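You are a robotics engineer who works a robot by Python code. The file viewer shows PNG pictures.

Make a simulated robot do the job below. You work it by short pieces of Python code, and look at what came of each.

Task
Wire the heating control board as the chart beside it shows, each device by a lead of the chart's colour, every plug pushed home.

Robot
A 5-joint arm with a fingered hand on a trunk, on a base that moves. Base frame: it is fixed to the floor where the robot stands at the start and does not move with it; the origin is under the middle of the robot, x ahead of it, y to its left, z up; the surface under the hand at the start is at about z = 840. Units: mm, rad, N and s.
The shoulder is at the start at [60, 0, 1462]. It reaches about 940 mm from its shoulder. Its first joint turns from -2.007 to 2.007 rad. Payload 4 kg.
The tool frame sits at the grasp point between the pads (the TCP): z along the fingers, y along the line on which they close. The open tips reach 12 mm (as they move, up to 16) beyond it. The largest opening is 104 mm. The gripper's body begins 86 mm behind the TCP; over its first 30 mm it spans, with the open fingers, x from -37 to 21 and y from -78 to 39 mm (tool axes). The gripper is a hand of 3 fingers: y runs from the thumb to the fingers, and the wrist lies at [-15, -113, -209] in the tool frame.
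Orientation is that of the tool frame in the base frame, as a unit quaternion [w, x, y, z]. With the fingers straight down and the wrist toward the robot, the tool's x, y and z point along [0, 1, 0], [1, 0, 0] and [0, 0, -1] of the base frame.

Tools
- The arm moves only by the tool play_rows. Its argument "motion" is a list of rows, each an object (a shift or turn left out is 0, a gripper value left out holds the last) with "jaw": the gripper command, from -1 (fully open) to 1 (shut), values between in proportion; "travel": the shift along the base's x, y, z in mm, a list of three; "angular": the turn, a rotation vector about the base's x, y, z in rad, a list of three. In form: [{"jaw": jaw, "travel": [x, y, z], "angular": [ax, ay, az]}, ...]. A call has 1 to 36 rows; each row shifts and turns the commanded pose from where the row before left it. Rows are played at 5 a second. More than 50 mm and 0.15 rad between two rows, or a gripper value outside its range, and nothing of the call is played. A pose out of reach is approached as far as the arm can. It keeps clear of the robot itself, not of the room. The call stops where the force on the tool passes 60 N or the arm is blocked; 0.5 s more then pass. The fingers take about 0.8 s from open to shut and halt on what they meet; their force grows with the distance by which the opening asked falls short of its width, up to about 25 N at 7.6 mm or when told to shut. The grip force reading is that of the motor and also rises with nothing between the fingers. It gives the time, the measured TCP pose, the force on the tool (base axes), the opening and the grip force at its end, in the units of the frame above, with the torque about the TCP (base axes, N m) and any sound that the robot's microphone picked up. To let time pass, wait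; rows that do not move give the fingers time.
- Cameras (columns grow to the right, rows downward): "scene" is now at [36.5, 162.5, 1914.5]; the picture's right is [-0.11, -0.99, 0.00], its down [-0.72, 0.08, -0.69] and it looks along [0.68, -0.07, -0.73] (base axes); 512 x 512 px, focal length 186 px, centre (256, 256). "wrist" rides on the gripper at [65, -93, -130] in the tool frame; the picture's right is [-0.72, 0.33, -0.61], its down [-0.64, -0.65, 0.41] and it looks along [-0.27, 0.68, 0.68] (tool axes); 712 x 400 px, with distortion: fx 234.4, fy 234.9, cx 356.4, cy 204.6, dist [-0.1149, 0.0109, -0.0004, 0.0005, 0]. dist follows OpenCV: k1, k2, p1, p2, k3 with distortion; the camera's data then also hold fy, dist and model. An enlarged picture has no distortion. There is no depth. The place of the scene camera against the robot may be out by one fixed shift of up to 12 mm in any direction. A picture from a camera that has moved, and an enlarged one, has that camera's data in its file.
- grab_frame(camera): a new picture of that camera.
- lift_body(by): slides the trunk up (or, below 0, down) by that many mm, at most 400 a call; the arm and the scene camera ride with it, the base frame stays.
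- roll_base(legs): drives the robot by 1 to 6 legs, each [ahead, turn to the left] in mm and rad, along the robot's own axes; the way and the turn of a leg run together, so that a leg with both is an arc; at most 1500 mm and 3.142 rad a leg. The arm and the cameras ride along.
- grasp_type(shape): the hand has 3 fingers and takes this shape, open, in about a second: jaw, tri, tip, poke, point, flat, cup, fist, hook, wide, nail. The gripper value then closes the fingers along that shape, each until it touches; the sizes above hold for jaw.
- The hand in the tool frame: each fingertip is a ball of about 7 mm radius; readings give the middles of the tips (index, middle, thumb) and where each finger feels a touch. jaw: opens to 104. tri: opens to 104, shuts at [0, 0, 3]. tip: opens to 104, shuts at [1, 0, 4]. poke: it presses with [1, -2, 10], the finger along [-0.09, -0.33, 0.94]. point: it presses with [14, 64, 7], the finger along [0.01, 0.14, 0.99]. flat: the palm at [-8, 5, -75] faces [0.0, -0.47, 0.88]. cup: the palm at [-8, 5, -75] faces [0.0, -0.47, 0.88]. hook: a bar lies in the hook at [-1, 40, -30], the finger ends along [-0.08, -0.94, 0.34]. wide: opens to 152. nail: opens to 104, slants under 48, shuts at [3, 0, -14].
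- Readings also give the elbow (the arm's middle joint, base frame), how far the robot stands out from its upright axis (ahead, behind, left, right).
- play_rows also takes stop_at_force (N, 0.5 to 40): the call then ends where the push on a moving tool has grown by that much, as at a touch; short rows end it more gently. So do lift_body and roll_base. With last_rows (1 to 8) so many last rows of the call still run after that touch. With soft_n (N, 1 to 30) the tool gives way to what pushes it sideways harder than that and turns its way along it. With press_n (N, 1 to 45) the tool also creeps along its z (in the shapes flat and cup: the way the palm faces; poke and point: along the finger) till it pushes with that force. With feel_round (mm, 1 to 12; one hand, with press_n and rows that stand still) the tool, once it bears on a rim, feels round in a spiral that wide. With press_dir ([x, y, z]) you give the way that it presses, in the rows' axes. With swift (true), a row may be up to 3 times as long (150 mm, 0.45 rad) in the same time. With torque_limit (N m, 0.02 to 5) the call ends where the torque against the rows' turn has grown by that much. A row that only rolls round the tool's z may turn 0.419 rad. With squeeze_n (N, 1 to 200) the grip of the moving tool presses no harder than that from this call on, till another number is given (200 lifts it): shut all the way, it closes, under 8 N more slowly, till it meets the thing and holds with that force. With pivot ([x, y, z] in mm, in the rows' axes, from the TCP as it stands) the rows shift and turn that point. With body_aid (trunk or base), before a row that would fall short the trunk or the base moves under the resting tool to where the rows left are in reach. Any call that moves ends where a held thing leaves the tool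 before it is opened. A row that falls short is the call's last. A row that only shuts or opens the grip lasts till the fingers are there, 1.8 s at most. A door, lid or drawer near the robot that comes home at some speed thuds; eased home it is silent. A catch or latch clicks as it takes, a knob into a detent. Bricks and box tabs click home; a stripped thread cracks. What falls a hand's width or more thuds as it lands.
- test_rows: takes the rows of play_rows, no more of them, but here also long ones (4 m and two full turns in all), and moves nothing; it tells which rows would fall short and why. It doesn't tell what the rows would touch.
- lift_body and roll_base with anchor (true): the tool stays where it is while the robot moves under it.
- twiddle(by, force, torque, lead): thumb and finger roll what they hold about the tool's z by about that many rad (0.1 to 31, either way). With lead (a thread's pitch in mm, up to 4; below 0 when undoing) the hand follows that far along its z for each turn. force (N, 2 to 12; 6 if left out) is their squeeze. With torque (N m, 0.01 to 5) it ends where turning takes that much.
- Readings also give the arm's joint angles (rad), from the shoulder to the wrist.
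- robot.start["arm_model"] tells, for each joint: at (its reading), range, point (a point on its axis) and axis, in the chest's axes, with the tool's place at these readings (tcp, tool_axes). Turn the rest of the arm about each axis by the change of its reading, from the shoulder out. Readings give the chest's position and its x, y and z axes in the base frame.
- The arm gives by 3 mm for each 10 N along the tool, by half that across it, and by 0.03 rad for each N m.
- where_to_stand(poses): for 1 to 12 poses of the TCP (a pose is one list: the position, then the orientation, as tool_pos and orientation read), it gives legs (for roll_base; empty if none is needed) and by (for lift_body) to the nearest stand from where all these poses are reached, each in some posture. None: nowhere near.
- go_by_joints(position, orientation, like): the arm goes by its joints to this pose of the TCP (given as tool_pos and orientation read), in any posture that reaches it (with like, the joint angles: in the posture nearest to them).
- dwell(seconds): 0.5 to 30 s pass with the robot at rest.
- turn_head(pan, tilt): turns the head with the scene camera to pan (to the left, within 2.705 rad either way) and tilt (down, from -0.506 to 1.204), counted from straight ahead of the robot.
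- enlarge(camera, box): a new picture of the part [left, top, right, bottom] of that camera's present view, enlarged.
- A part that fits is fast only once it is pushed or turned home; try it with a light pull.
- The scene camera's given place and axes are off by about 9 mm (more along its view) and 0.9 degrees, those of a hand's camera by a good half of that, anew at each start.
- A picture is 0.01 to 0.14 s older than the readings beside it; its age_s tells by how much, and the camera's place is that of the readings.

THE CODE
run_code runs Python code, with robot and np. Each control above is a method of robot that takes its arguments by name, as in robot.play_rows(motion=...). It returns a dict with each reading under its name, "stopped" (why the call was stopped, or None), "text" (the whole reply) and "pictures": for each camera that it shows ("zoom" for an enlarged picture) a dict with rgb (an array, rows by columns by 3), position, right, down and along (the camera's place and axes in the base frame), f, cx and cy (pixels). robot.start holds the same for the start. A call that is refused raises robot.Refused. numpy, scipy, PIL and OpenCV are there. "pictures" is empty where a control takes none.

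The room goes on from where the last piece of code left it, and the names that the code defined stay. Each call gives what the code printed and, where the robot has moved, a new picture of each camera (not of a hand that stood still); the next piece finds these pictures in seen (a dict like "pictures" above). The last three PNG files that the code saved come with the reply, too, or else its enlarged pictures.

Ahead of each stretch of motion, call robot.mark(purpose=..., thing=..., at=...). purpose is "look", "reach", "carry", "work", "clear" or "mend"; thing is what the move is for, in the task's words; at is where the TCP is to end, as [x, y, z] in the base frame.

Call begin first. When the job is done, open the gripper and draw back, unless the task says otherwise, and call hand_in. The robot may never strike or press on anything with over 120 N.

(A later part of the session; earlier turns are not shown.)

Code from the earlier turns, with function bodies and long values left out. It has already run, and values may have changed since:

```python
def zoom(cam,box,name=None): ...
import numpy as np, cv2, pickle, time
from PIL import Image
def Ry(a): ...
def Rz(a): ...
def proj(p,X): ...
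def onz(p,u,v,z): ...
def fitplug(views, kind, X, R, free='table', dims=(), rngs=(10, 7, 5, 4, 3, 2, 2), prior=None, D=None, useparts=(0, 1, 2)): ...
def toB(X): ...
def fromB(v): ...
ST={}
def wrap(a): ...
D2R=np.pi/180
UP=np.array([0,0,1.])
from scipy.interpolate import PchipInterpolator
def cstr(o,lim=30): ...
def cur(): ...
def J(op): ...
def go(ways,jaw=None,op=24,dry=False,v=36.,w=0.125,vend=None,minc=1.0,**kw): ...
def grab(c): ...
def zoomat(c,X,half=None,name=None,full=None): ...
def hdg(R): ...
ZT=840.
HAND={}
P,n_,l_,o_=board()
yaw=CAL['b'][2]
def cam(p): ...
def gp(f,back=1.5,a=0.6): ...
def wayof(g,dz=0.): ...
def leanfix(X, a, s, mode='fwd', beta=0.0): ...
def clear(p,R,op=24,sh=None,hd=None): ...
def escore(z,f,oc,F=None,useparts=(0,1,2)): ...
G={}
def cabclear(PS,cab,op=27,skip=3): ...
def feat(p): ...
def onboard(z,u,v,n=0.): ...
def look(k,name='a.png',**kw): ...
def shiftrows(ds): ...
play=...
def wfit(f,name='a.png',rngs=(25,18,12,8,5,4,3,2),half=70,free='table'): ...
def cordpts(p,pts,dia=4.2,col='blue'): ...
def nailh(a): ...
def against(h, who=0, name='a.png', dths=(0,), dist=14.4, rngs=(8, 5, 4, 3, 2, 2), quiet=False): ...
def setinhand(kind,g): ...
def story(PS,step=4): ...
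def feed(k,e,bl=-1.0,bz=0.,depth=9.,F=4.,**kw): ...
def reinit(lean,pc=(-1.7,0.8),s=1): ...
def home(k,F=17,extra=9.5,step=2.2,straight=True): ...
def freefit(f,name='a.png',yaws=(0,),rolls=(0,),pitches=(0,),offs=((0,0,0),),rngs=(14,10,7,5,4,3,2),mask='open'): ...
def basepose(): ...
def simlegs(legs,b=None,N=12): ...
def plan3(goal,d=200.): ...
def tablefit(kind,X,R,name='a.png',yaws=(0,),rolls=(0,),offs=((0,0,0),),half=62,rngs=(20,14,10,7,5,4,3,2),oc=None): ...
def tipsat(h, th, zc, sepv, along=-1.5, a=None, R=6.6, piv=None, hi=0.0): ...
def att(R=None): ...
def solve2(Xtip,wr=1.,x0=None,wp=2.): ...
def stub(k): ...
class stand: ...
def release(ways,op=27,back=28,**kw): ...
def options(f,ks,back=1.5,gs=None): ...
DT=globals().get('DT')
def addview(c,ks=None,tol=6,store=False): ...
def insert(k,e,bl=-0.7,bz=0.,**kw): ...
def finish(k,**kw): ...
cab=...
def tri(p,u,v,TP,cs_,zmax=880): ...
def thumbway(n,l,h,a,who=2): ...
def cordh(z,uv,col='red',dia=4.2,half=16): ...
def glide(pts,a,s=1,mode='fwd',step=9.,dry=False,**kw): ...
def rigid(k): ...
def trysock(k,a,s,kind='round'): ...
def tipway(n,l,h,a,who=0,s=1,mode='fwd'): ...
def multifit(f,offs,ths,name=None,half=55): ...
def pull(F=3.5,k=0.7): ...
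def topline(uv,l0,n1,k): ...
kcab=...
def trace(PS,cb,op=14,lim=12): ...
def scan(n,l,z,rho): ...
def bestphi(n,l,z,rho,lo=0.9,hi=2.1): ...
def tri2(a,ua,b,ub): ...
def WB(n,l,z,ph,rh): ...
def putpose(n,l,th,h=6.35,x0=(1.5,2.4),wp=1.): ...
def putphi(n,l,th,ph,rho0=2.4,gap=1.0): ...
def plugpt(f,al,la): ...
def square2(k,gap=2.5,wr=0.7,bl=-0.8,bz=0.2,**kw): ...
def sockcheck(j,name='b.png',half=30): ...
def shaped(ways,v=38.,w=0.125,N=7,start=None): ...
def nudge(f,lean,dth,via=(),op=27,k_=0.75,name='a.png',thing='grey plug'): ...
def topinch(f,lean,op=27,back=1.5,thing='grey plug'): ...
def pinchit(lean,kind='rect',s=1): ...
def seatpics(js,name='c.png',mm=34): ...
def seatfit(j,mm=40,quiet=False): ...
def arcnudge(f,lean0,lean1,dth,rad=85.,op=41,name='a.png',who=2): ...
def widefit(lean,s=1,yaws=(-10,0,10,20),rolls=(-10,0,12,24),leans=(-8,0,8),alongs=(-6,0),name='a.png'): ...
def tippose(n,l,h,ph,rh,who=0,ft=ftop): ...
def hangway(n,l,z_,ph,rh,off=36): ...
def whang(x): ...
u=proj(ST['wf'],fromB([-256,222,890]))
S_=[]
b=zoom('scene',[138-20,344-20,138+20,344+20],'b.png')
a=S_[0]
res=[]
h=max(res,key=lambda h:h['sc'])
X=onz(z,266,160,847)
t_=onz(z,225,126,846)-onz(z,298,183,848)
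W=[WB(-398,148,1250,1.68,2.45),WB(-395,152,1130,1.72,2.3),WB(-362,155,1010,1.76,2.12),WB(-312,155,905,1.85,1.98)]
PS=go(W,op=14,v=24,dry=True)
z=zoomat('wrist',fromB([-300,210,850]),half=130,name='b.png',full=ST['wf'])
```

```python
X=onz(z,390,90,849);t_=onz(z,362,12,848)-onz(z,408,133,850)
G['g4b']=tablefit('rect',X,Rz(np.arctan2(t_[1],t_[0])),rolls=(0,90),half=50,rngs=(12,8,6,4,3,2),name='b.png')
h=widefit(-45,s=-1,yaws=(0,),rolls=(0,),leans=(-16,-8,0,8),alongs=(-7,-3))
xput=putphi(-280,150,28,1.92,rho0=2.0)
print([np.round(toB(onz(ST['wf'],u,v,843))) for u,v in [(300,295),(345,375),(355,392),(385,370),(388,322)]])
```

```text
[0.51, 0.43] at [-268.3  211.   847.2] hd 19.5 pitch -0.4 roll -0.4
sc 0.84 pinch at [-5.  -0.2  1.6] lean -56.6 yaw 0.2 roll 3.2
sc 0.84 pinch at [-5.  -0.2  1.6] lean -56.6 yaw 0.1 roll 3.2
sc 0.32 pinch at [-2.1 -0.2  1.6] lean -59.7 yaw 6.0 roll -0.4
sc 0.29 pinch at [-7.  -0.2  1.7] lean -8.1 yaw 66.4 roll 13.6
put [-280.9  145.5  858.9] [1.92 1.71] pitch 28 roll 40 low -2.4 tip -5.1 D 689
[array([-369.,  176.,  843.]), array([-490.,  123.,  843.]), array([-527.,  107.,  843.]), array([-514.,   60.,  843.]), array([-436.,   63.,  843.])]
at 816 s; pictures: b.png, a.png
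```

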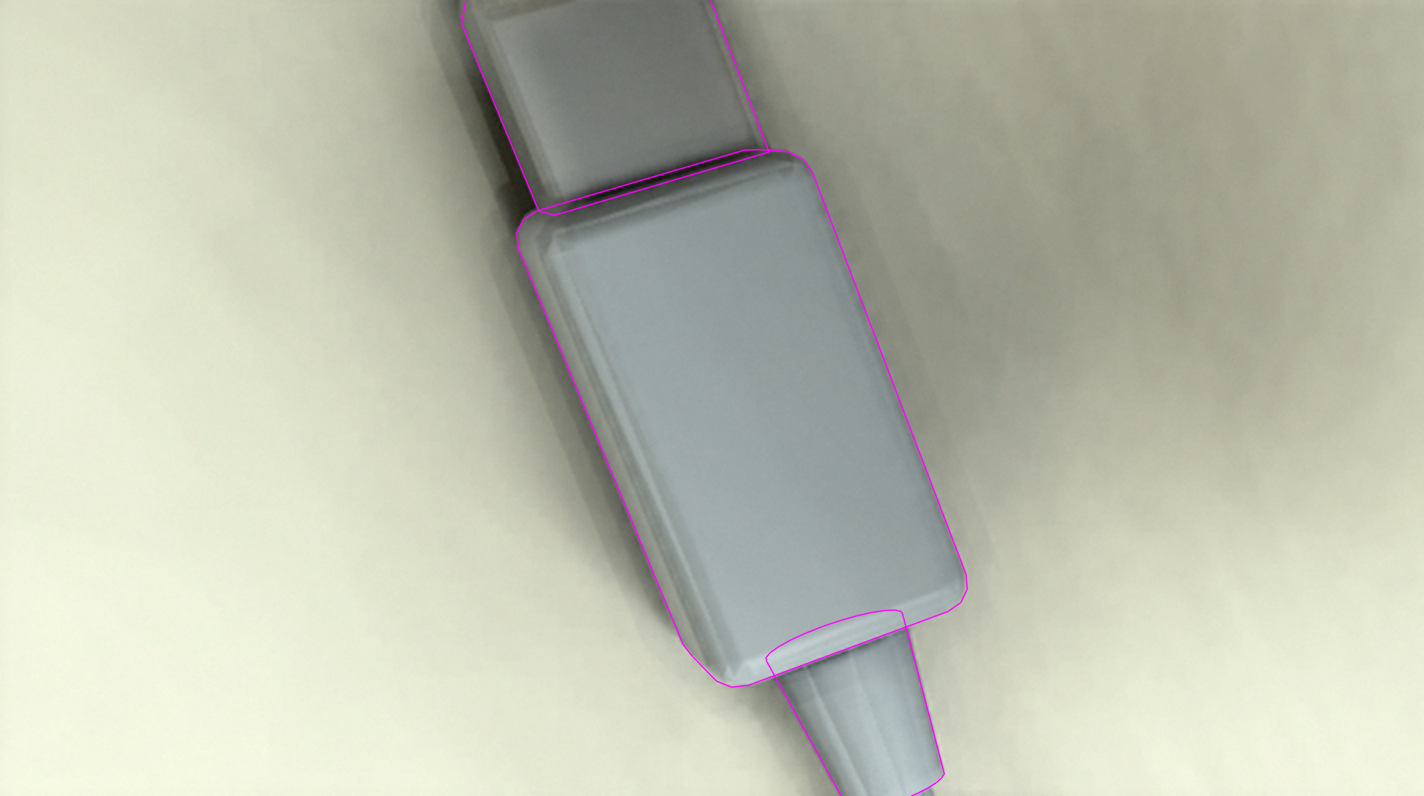

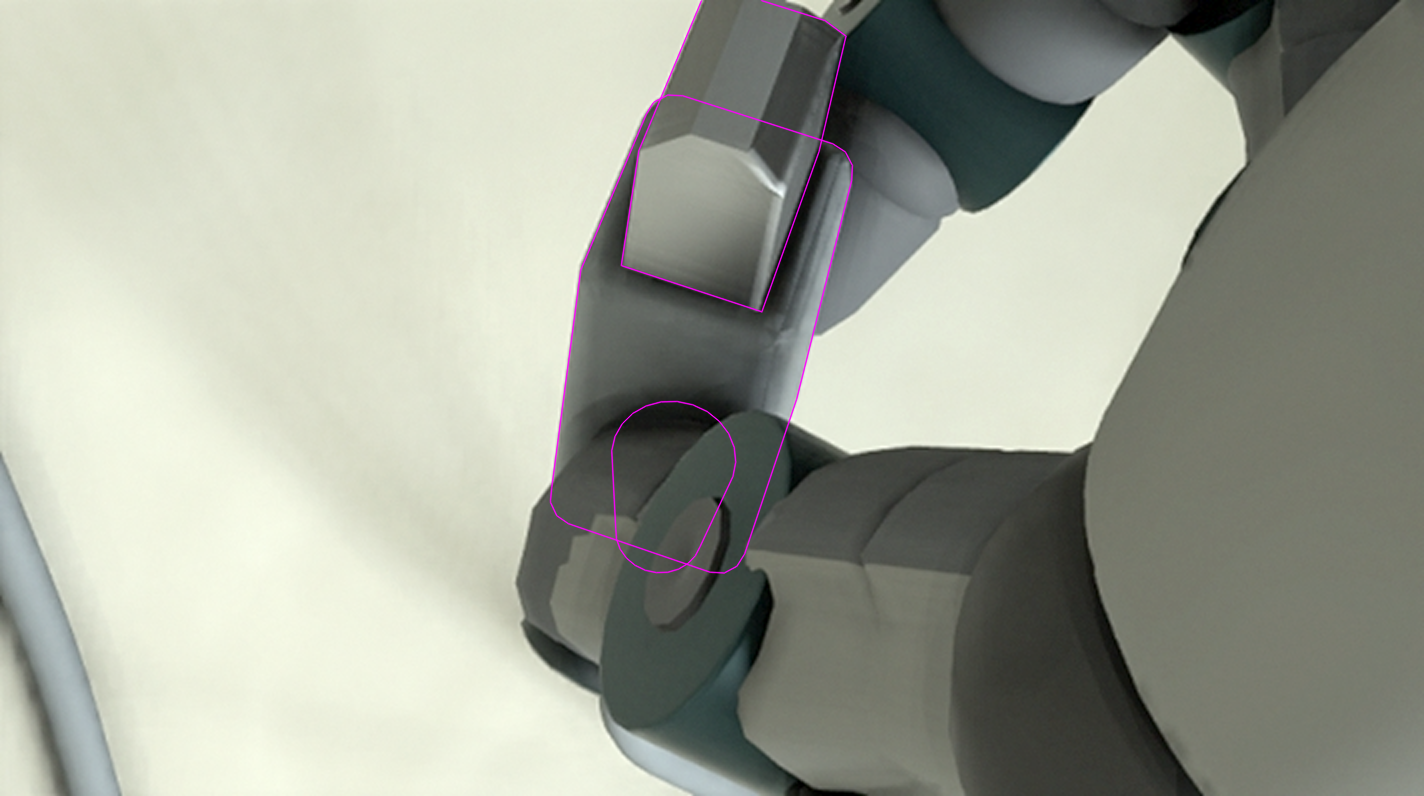

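```python
xput=putphi(-280,148,27,1.9,rho0=1.8)
go([xput+[0,0,1.0,0,0]],op=14,v=14,vend=3)
robot.mark(purpose='clear',thing='let go of the grey plug',at=[float(x) for x in ST['p']+UP*40])
rows=shiftrows([UP*2.5,UP*5]);rows[0]['jaw']=J(18);rows[1]['jaw']=J(24)
play(rows+[{}])
ST['wf']=grab('wrist');z=zoomat('wrist',ST['p'],half=100,name='b.png',full=ST['wf'])
```

```text
put [-281.   143.5  858.9] [1.9  1.72] pitch 29 roll 41 low -2.6 tip -5.2 D 683
rows 7 | tips 2 tip@7; table 11 idx@7; joint 16 [-1.2   1.69  0.64  1.14  1.72]@7
t 818.3 stop: None B [-281.1  143.2  859.6] F [-0.4, -0.7, -0.1] w 12.3 gf 11.3 ['touch: [[1.4, 7.2, 2.9], -, [0.7, -7.8, 3.0]]']
   miss [-0.3  0.  -0.5] [-0. -0.  3.]
t 819.4 stop: None B [-281.   144.9  865. ] F [-1.0, 0.9, -0.7] w 22.5 gf 0.1 []
at 819 s; pictures: scene, wrist, b.png
```

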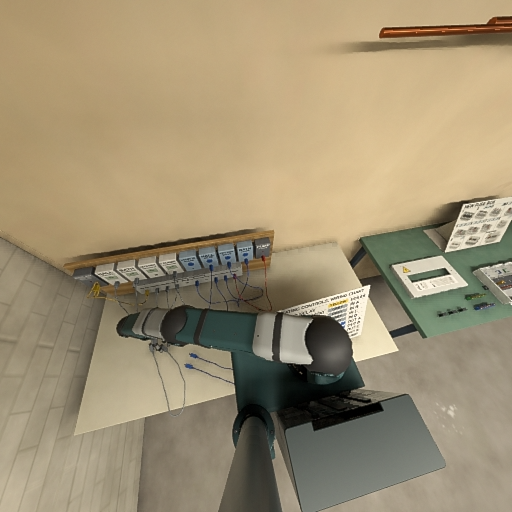

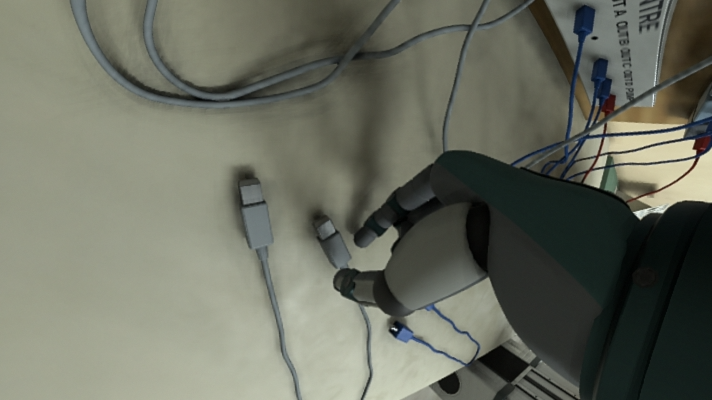

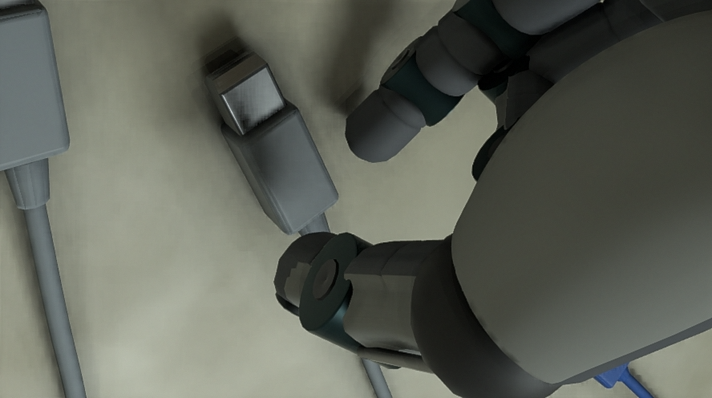

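```python
X=onz(z,287,170,850);t_=onz(z,235,62,849)-onz(z,308,212,851)
G['g4a']=multifit(dict(kind='rect',X=np.r_[X[:2],846.35],R=Rz(np.arctan2(t_[1],t_[0]))),[(0,0),(-3,0),(3,0),(0,3),(0,-3)],[0,-6,6],name='a.png',half=50)
g=leanfix(gp(G['g4a']),48*D2R,1);print('want',np.degrees(wrap(g['th']-yaw)),g['phi'],g['rho'],g['D'],cstr(clear(g['p'],g['R'],27)))
print(np.round(toB(cab)));print(np.round(toB(kcab)))
zs=zoom('scene',[150,255,235,340]);Image.fromarray(cv2.resize(zs['rgb'],(1024,1024),interpolation=cv2.INTER_CUBIC)).save('b.png')
```

```text
[-283.   151.6  846.4] heading 39.8 [0.59, 0.59, 0.59, 0.59, 0.59]
want 29.428339449527815 0.5638314188336152 -1.0743938185160506 535.8041223155543 tips 3 tip; table 12 idx
[[ -38. -126. 1046.]
 [ -85. -112. 1025.]
 [-110.  -98.  998.]
 [-133.  -85.  941.]
 [-159.  -67.  893.]
 [-189.  -47.  854.]
 [-217.  -70.  842.]]
[[ -38. -210. 1046.]
 [ -70. -214. 1018.]
 [ -93. -223.  985.]
 [-111. -237.  947.]
 [-130. -261.  912.]
 [-147. -297.  873.]]
at 819 s; pictures: a.png, b.png
```

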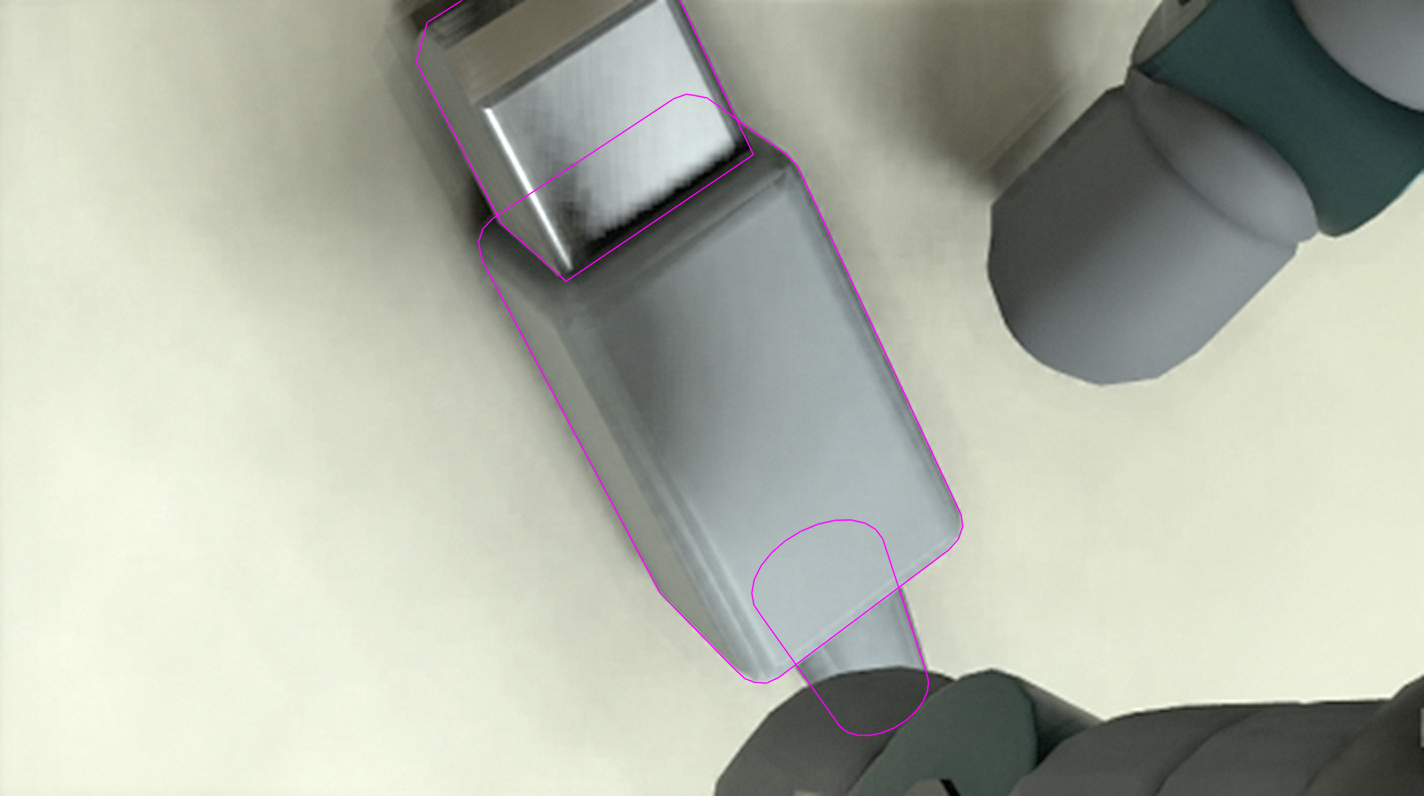

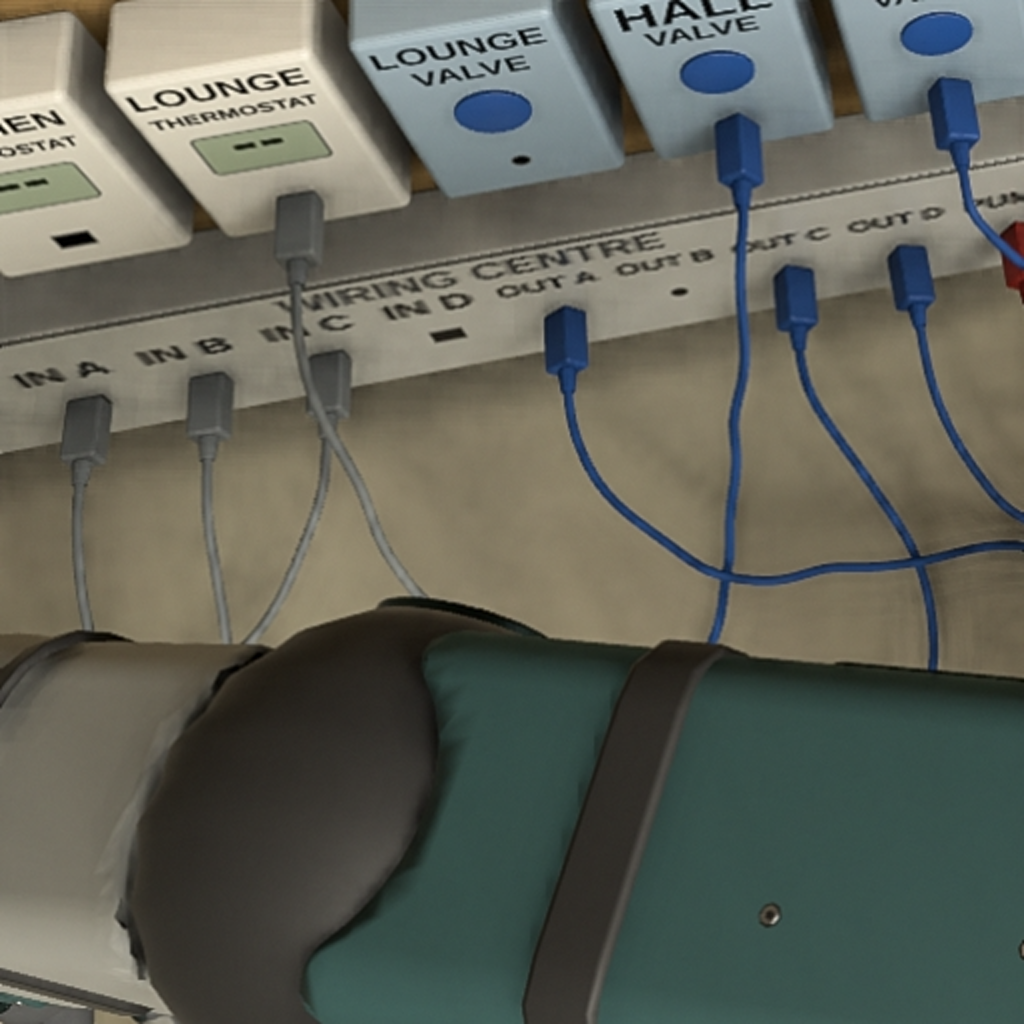

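```python
cs_=cam(zs)[0]
TP1=[onz(zs,u/2,v/2,ZT) for u,v in [(297,285),(300,350),(315,405),(345,460),(375,530),(420,595)]]
TP2=[fromB([n,l,ZT]) for n,l in [(-150,12),(-185,-16)]]
TP=np.array(TP1+TP2);print(np.round(toB(TP))[:,:2].tolist());TP=PchipInterpolator(range(len(TP)),TP)(np.linspace(0,len(TP)-1,300))
zw_=zoom('wrist',[500,40,712,180],'c.png')
for u,v in [(708,64),(660,90),(610,117),(585,131),(560,146),(530,165)]:
    b_=tri(ST['wf'],u,v,TP,cs_,zmax=1060);print((u,v),round(b_[0],1),np.round(toB(b_[1])))
```

```text
[[83.0, 117.0], [47.0, 115.0], [17.0, 108.0], [-13.0, 94.0], [-50.0, 80.0], [-85.0, 60.0], [-150.0, 12.0], [-185.0, -16.0]]
(708, 64) 0.1 [-109.   33. 1000.]
(660, 90) 0.3 [-120.   30.  985.]
(610, 117) 0.3 [-137.   22.  958.]
(585, 131) 0.6 [-146.   15.  942.]
(560, 146) 0.2 [-157.    7.  924.]
(530, 165) 0.2 [-174.   -6.  898.]
at 819 s; pictures: c.png
```

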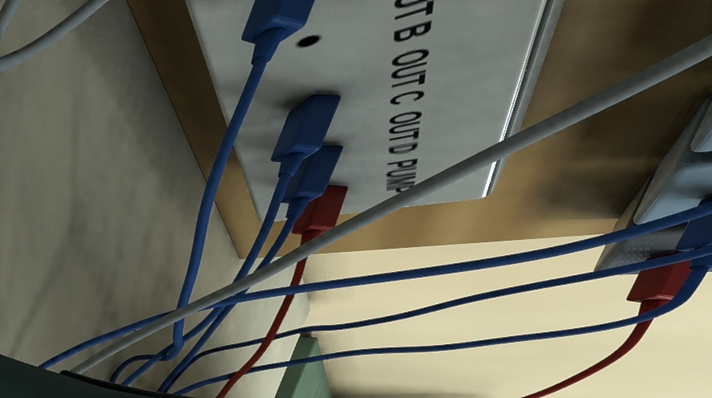

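```python
lcab=fromB(np.array([(-38,42,1046),(-75,40,1032),(-109,33,1000),(-137,22,958),(-157,7,924),(-174,-6,898),(-200,-22,860),(-218,-5,843)],float))
f=G['g4a']
W=[WB(-281,146,900,1.72,1.55),WB(-280,146,930,1.15,0.45),WB(-278,152,908,0.66,-0.8),wayof(g,26)+np.r_[f['R'][:,0]*10,0,0]]
robot.mark(purpose='reach',thing='right plug of the fourth grey lead',at=[float(x) for x in g['p']])
PS=go(W,op=27,dry=True,w=0.14);print(cabclear(PS,lcab))
go(W,op=27,jaw=J(28),w=0.14)
ST['wf']=grab('wrist')
f=G['g4a']=multifit(f,[(0,0),(3,0),(-3,0)],[0,5,-5],name='a.png',half=60)
```

```text
rows 26 | tips 15 tip@1; table 24 idx@1
(np.float64(101.9), 'palm', 3)
rows 26 | tips 15 tip@1; table 24 idx@1
t 825.1 stop: None B [-280.3  154.1  878.8] F [0.7, 0.6, -0.8] w 28.7 gf 0.1 []
   miss [-0.6 -1.2 -0.5] [-0. -0.  3.]
[-282.3  154.8  846.4] heading 38.9 [0.46, 0.46, 0.46, 0.35, 0.35]
at 825 s; pictures: scene, wrist, a.png
```

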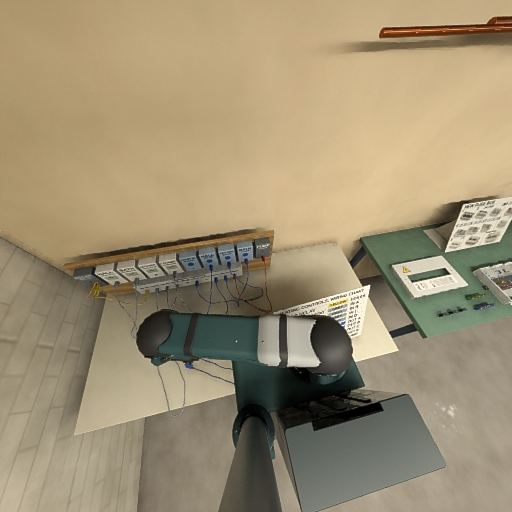

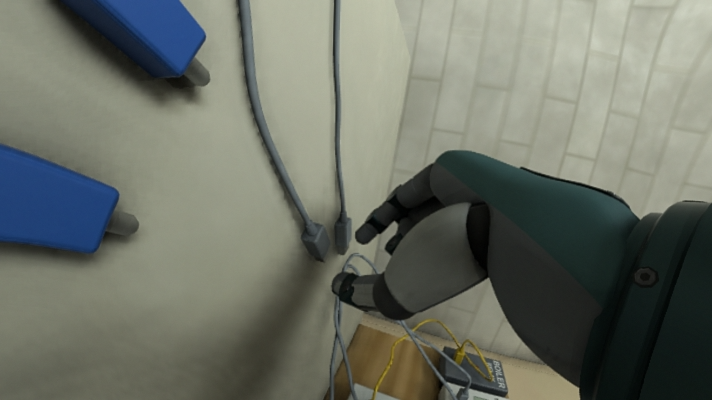

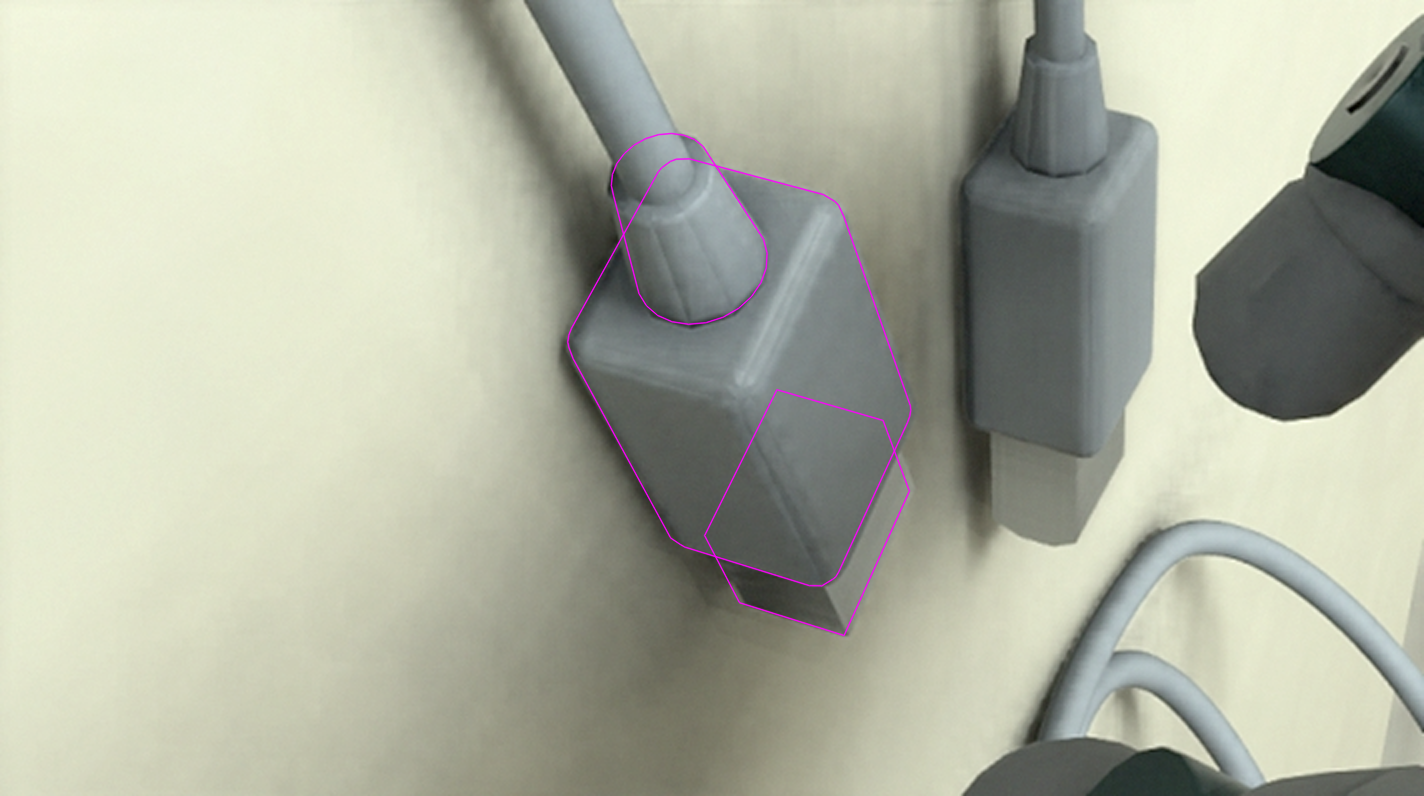

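```python
f=G['g4a']=nudge(f,48,-8,op=28,name='b.png',thing='right plug of the fourth grey lead')
if abs(np.degrees(wrap(hdg(f['R'])-leanfix(gp(f),48*D2R,1)['th'])))<6 and f['sc']>0.35: h=topinch(f,48,op=28,back=2.5,thing='right plug of the fourth grey lead')
```

```text
rows 4 | tips 4 tip@4; table 13 idx@4
t 826.9 stop: None B [-271.4  161.8  853.4] F [-0.2, 0.2, -0.6] w 28.7 gf 0.0 []
   miss [-0.4  1.6 -0.2] [-0. -1.  5.]
rows 4 | tips 3 tip@4; table 13 idx@4
t 828.2 stop: None B [-265.2  148.   854.2] F [-0.4, -0.6, 0.7] w 28.7 gf 0.0 []
   miss [-0.7 -0.   1. ] [-1.  4. -1.]
[-276.   153.   846.4] heading 32.1 [0.56, 0.55, 0.55, 0.55, 0.55]
want 28.790601220565513
rows 4 | tips 5 tip@4; table 14 idx@4
t 829.4 stop: None B [-280.   149.   854.6] F [-0.1, 0.1, -0.8] w 28.7 gf 0.0 []
   miss [ 1.5 -1.1 -0.5] [-1.  6. -3.]
between: t [ 4.6 -1.   7.4] along -0.7 yaw 6.1 heading 34.8 scores [0.59, 0.59]
at 829 s; pictures: scene, wrist, b.png, a.png
```

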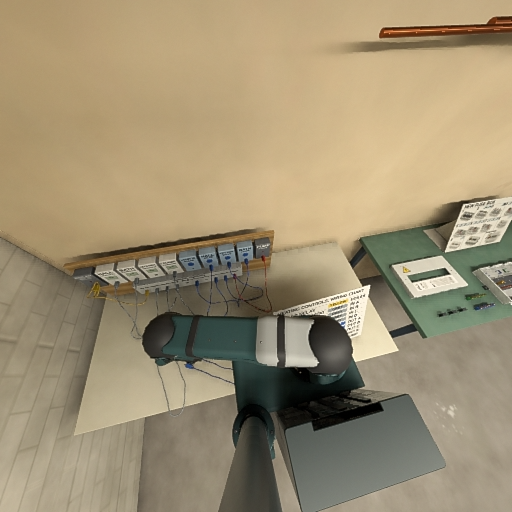

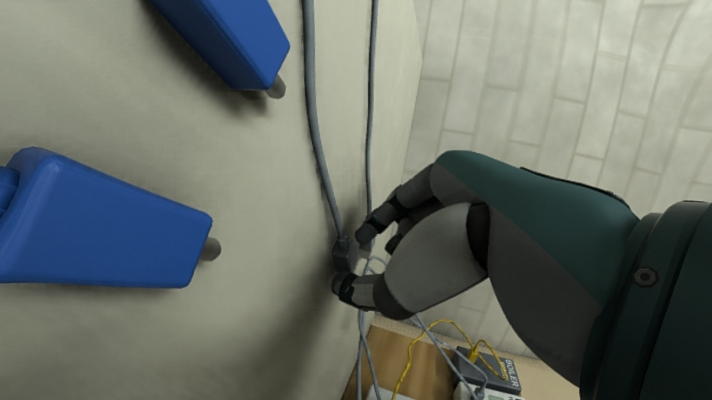

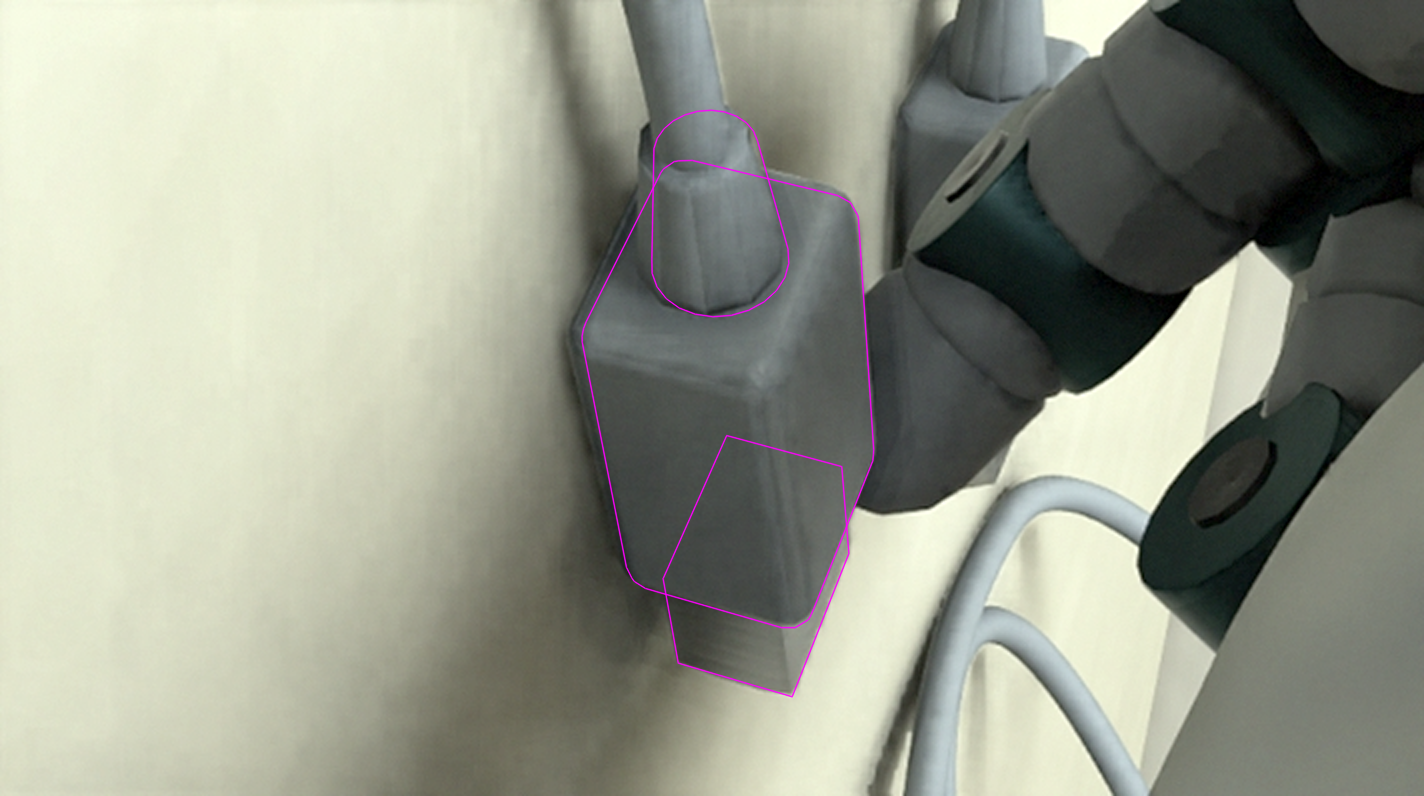

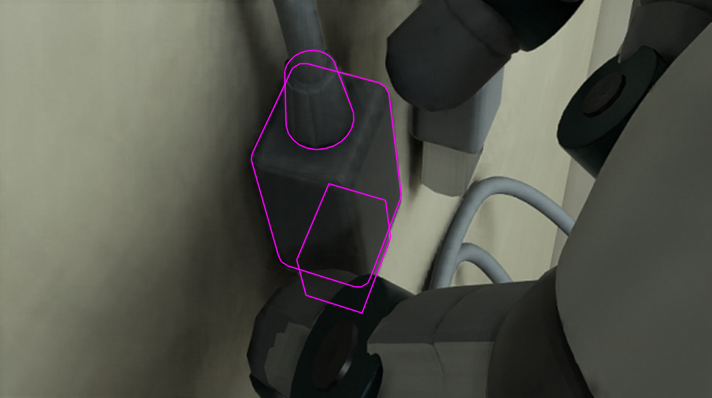

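```python
play(shiftrows([-h['R'][:,0]*2.0-UP*0.5]),quiet=True)
r=play([{'travel':[0,0,-1.2]}]*6,stop_at_force=1.6)
r=play([{'jaw':1.0},{},{}],squeeze_n=200)
k=14;robot.mark(purpose='carry',thing='grey plug to IN D',at=[float(v) for v in P[k]-n_*35])
r=play(shiftrows([UP*3,UP*9])+[{}]);print(r['fingertips'])
ST['wf']=grab('wrist');HAND['kind']='rect';h=widefit(48,yaws=(-5,5),rolls=(-5,5),leans=(-5,3),alongs=(-4,0))
x,R=solve2(P[k]-n_*7,x0=np.r_[P[k]-n_*30,0.55,-1.05]);print(np.round(toB(x[:3]),1),x[3:],att(R))
```

```text
t 831.5 stop: stopped in row 4: the force on the tool changed by as much as was asked; the commanded pose now lies on the row's line, as far along as the tool got B [-282.2  147.4  849.8] F [-0.4, -1.2, 0.9] w 26.3 gf 0.0 ['touch: [-, -, [3.1, -24.8, 12.5]]']
t 832.8 stop: None B [-281.1  149.2  851.8] F [0.1, 1.0, 2.6] w 6.1 gf 24.9 ['mean force: [-0.14, 0.4, 2.31]', 'touch: [[-0.3, 9.7, 4.4], -, [-0.1, -5.7, 3.1]]']
t 833.8 stop: None B [-282.2  149.   857.9] F [0.1, 0.2, 0.0] w 6.9 gf 11.3 ['touch: [[0.1, 8.7, 3.9], -, [0.1, -7.8, 2.8]]']
[[1.8, 11.9, 4.2], [-8.1, -3.4, -58.6], [-1.3, -12.7, 3.6]]
sc 0.66 pinch at [ 3.1 -0.2 -0.1] lean 47.3 yaw 4.5 roll 5.1
sc 0.66 pinch at [ 3.1 -0.2 -0.1] lean 47.3 yaw 4.5 roll 5.1
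sc 0.66 pinch at [ 3.1 -0.2 -0.1] lean 47.3 yaw 4.5 roll 5.1
sc 0.66 pinch at [ 3.1 -0.2 -0.1] lean 47.3 yaw 4.5 roll 5.1
[-32.9  23.7 919. ] [ 0.5  -0.97] [ 2.2 -0.2  0.9]
at 834 s; pictures: scene, wrist, a.png
```

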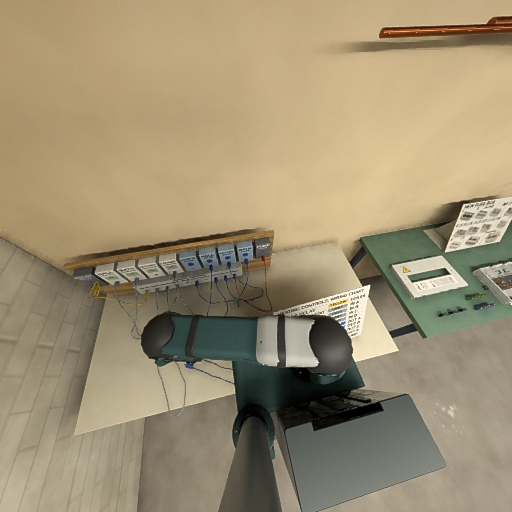

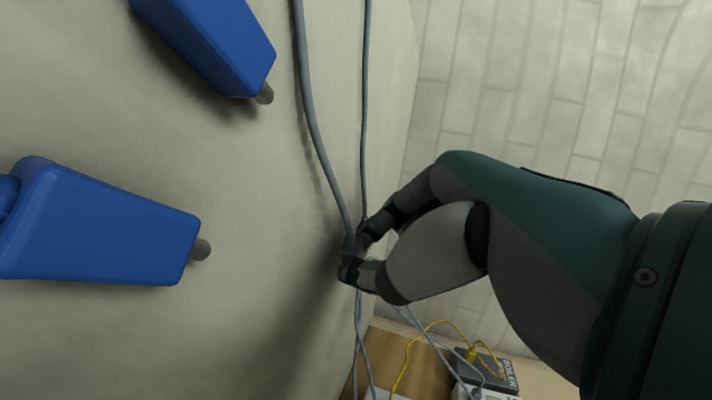

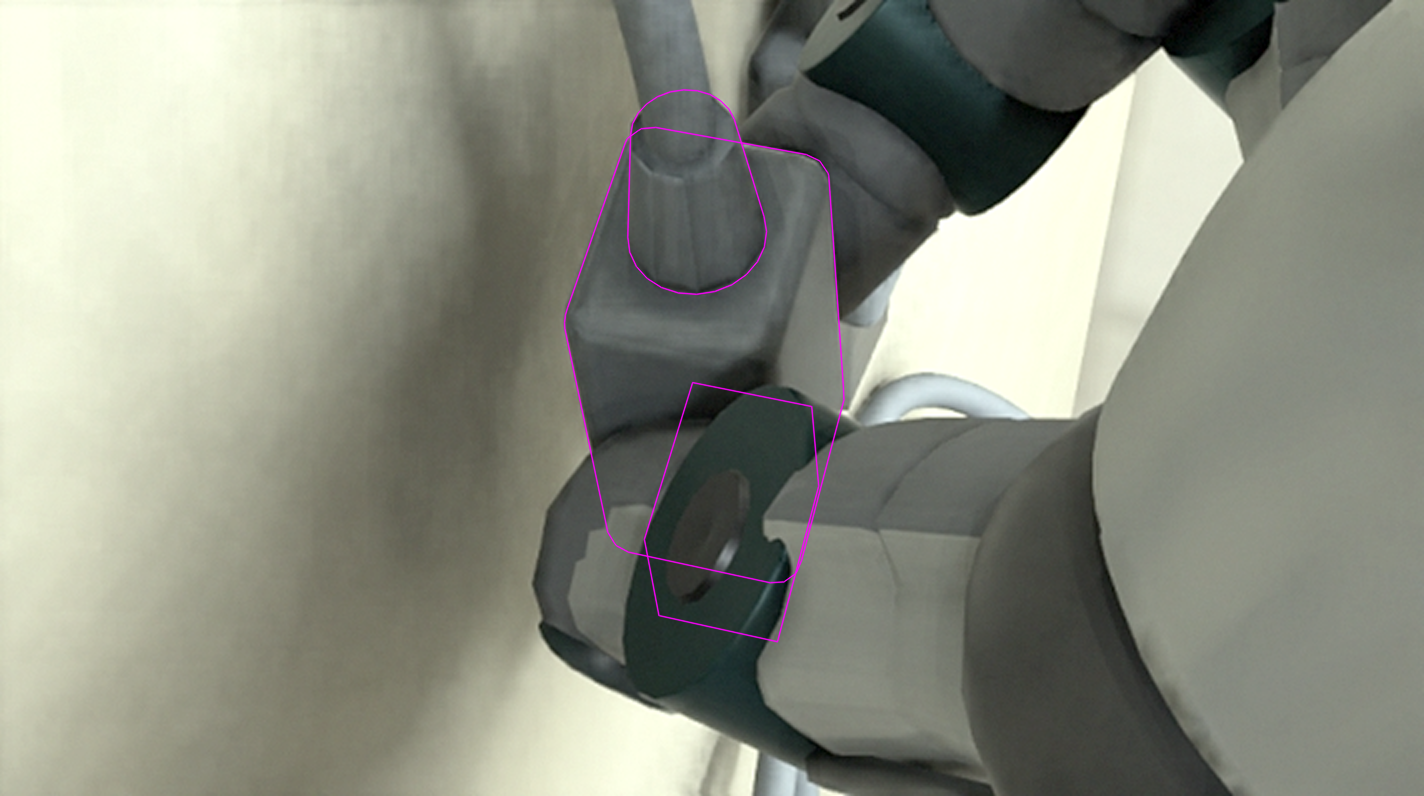

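```python
W=[cur()+np.r_[UP*35+n_*4,0.04,0],WB(-250,50,935,0.7,-1.0),WB(-200,-22,935,0.74,-0.97),WB(-140,-28,932,0.64,-0.97),WB(-95,5,930,0.54,-0.97),np.r_[x[:3]-n_*24+UP*3-l_*1,x[3:]],x]
PS=go(W,op=14,dry=True,v=22);print('lounge');trace(PS,lcab,lim=8);print('hall');trace(PS,cab,lim=14)
ocab=fromB(np.array([(0,-25,916),(-38,-25,916),(-65,-29,905),(-90,-45,880),(-112,-80,850),(-117,-190,845)],float));print('OUT A');trace(PS,ocab,lim=14);print('IN C');trace(PS,stub(13),lim=14)
tipc=[cabclear([(p_+R_@HAND['tip']-R_@np.array([1,14,4.]),R_)],ocab,14,0)[0] for p_,R_ in PS];print(np.round(tipc))
```

```text
rows 22 | wc 23 tip@22; tips 18 tip@1; table 28 idx@1; trunk 23 wrist@11
lounge
    16 [-116.  -14.  931.] idx 0 cord pt [-141.   19.  952.] in tool [  4.  35. -30.]
    17 [-101.    1.  930.] idx 0 cord pt [-135.   23.  961.] in tool [  3.  25. -45.]
    18 [-82.  12. 928.] mid -8 cord pt [-118.   30.  987.] in tool [-17.  23. -65.]
    19 [-66.  20. 924.] palm -8 cord pt [-118.   30.  987.] in tool [ -9.  16. -80.]
    20 [-51.  23. 921.] palm -21 cord pt [-115.   31.  991.] in tool [ -6.  13. -94.]
    21 [-40.  24. 920.] palm -23 cord pt [-110.   33.  998.] in tool [  -8.   15. -104.]
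    22 [-33.  24. 919.] palm -17 cord pt [-107.   33. 1002.] in tool [  -8.   15. -110.]
hall
OUT A
IN C
[208. 210. 213. 212. 203. 192. 178. 162. 146. 130. 116. 102.  86.  69.  54.  39.  26.  15.  12.  13.   9.   8.   7.]
at 834 s; pictures: none, as the robot has not moved
```

```python
W=[cur()+np.r_[UP*35+n_*4,0.04,0],WB(-250,50,935,0.7,-1.0),WB(-200,-22,935,0.74,-0.97),WB(-140,-32,934,0.64,-0.97),WB(-100,-12,932,0.55,-0.97),WB(-74,14,926,x[3],x[4]),np.r_[x[:3]-n_*20+UP*2,x[3:]],x-np.r_[n_*3,0,0]]
PS=go(W,op=14,dry=True,v=22);print('hall');trace(PS,cab,lim=14);print('OUT A');trace(PS,ocab,lim=12)
go(W,op=14,v=22,vend=3)
ST['wf']=grab('wrist');e=look(k,dt=DT,dl=(-4,0,4))
```

```text
rows 22 | wc 26 tip@22; tips 18 tip@1; table 28 idx@1; trunk 24 wrist@11
hall
OUT A
rows 23 | wc 26 tip@23; tips 18 tip@1; table 28 idx@1; trunk 24 wrist@11
t 838.9 stop: None B [-37.5  22.9 919.3] F [-0.1, -0.2, -0.3] w 6.3 gf 10.9 ['touch: [[0.4, 8.3, 5.0], -, [1.2, -6.8, 2.6]]']
   miss [-1.3 -0.7  0.6] [-3. -5.  4.]
wrist no sockets
inhand t [3.2 0.2 1.8] pinch at [ 3.3 -0.3] lean 47.7 yaw 1.4 roll 1.8 off line 6.0 -1.2 sep 24.6 scores [0.76, 0.76, 0.76, 0.76, 0.27, 0.76, 0.5, 0.76, 0.29, 0.76, 0.49, 0.42, 0.76, 0.22, 0.76]
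tip-socket n,l,z [-11.28  -1.53  -0.46] | yaw,pitch,roll [-0.4 -0.7  4.1]
at 839 s; pictures: scene, wrist, a.png
```

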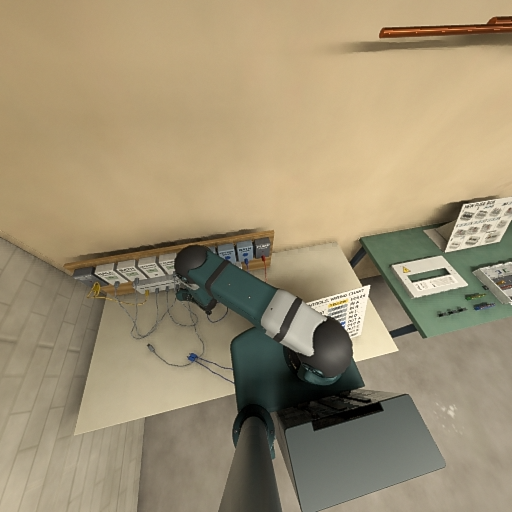

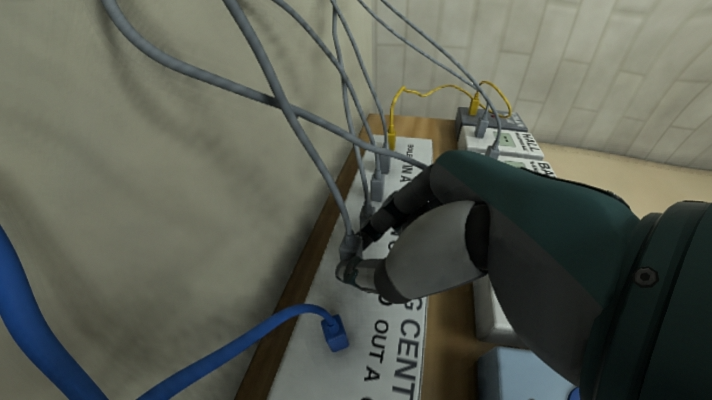

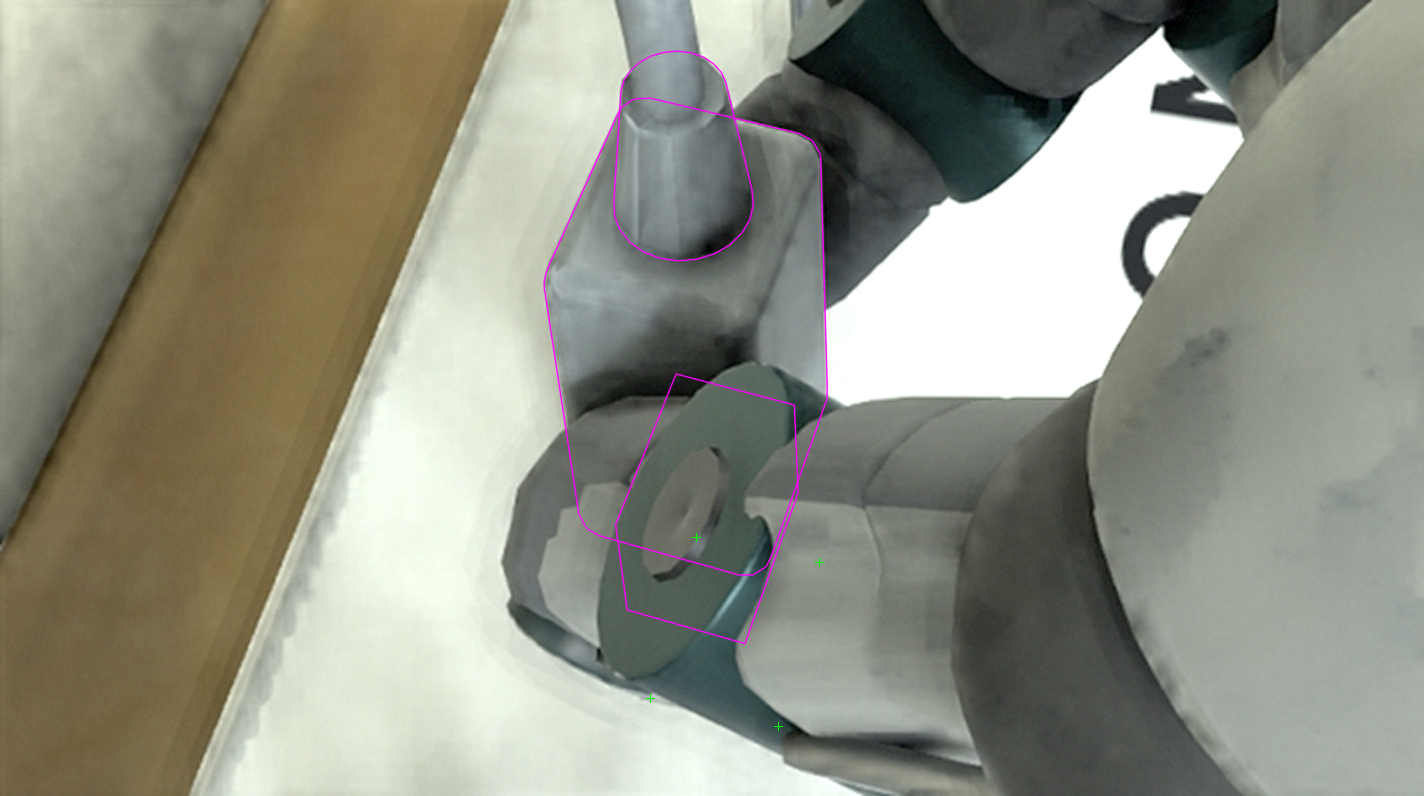

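```python
def panelimg(z,l0,l1,z0,z1,k_=6.,n=0.):
    L,Z=np.meshgrid(np.arange(l0,l1,-1/k_),np.arange(z1,z0,-1/k_));X=fromB(np.c_[np.full(L.size,n),L.ravel(),Z.ravel()]);u=proj(z,X).astype(np.float32)
    return cv2.remap(z['rgb'],u[:,0].reshape(L.shape),u[:,1].reshape(L.shape),cv2.INTER_CUBIC)
print(np.round(toB(P[[14,15,16]]),2))
zt_=zoomat('wrist',fromB([0,-22,938]),half=95,full=ST['wf'])
A=panelimg(zs,45,-95,900,975);B=panelimg(zt_,45,-95,900,975)
for im in (A,B):
    for j in (14,15,16):
        b_=toB(P[j]);cv2.drawMarker(im,(int((45-b_[1])*6),int((975-b_[2])*6)),(0,255,0),0,14,1)
Image.fromarray(np.vstack([A,np.clip(B*1.5,0,255).astype(np.uint8)])).save('c.png')
z=sockcheck(14,half=22)
```

```text
[[  0.    25.   916.12]
 [ -0.   -25.   916.12]
 [  0.   -75.   916.12]]
px per mm 26.46681869537461
at 839 s; pictures: c.png, b.png
```

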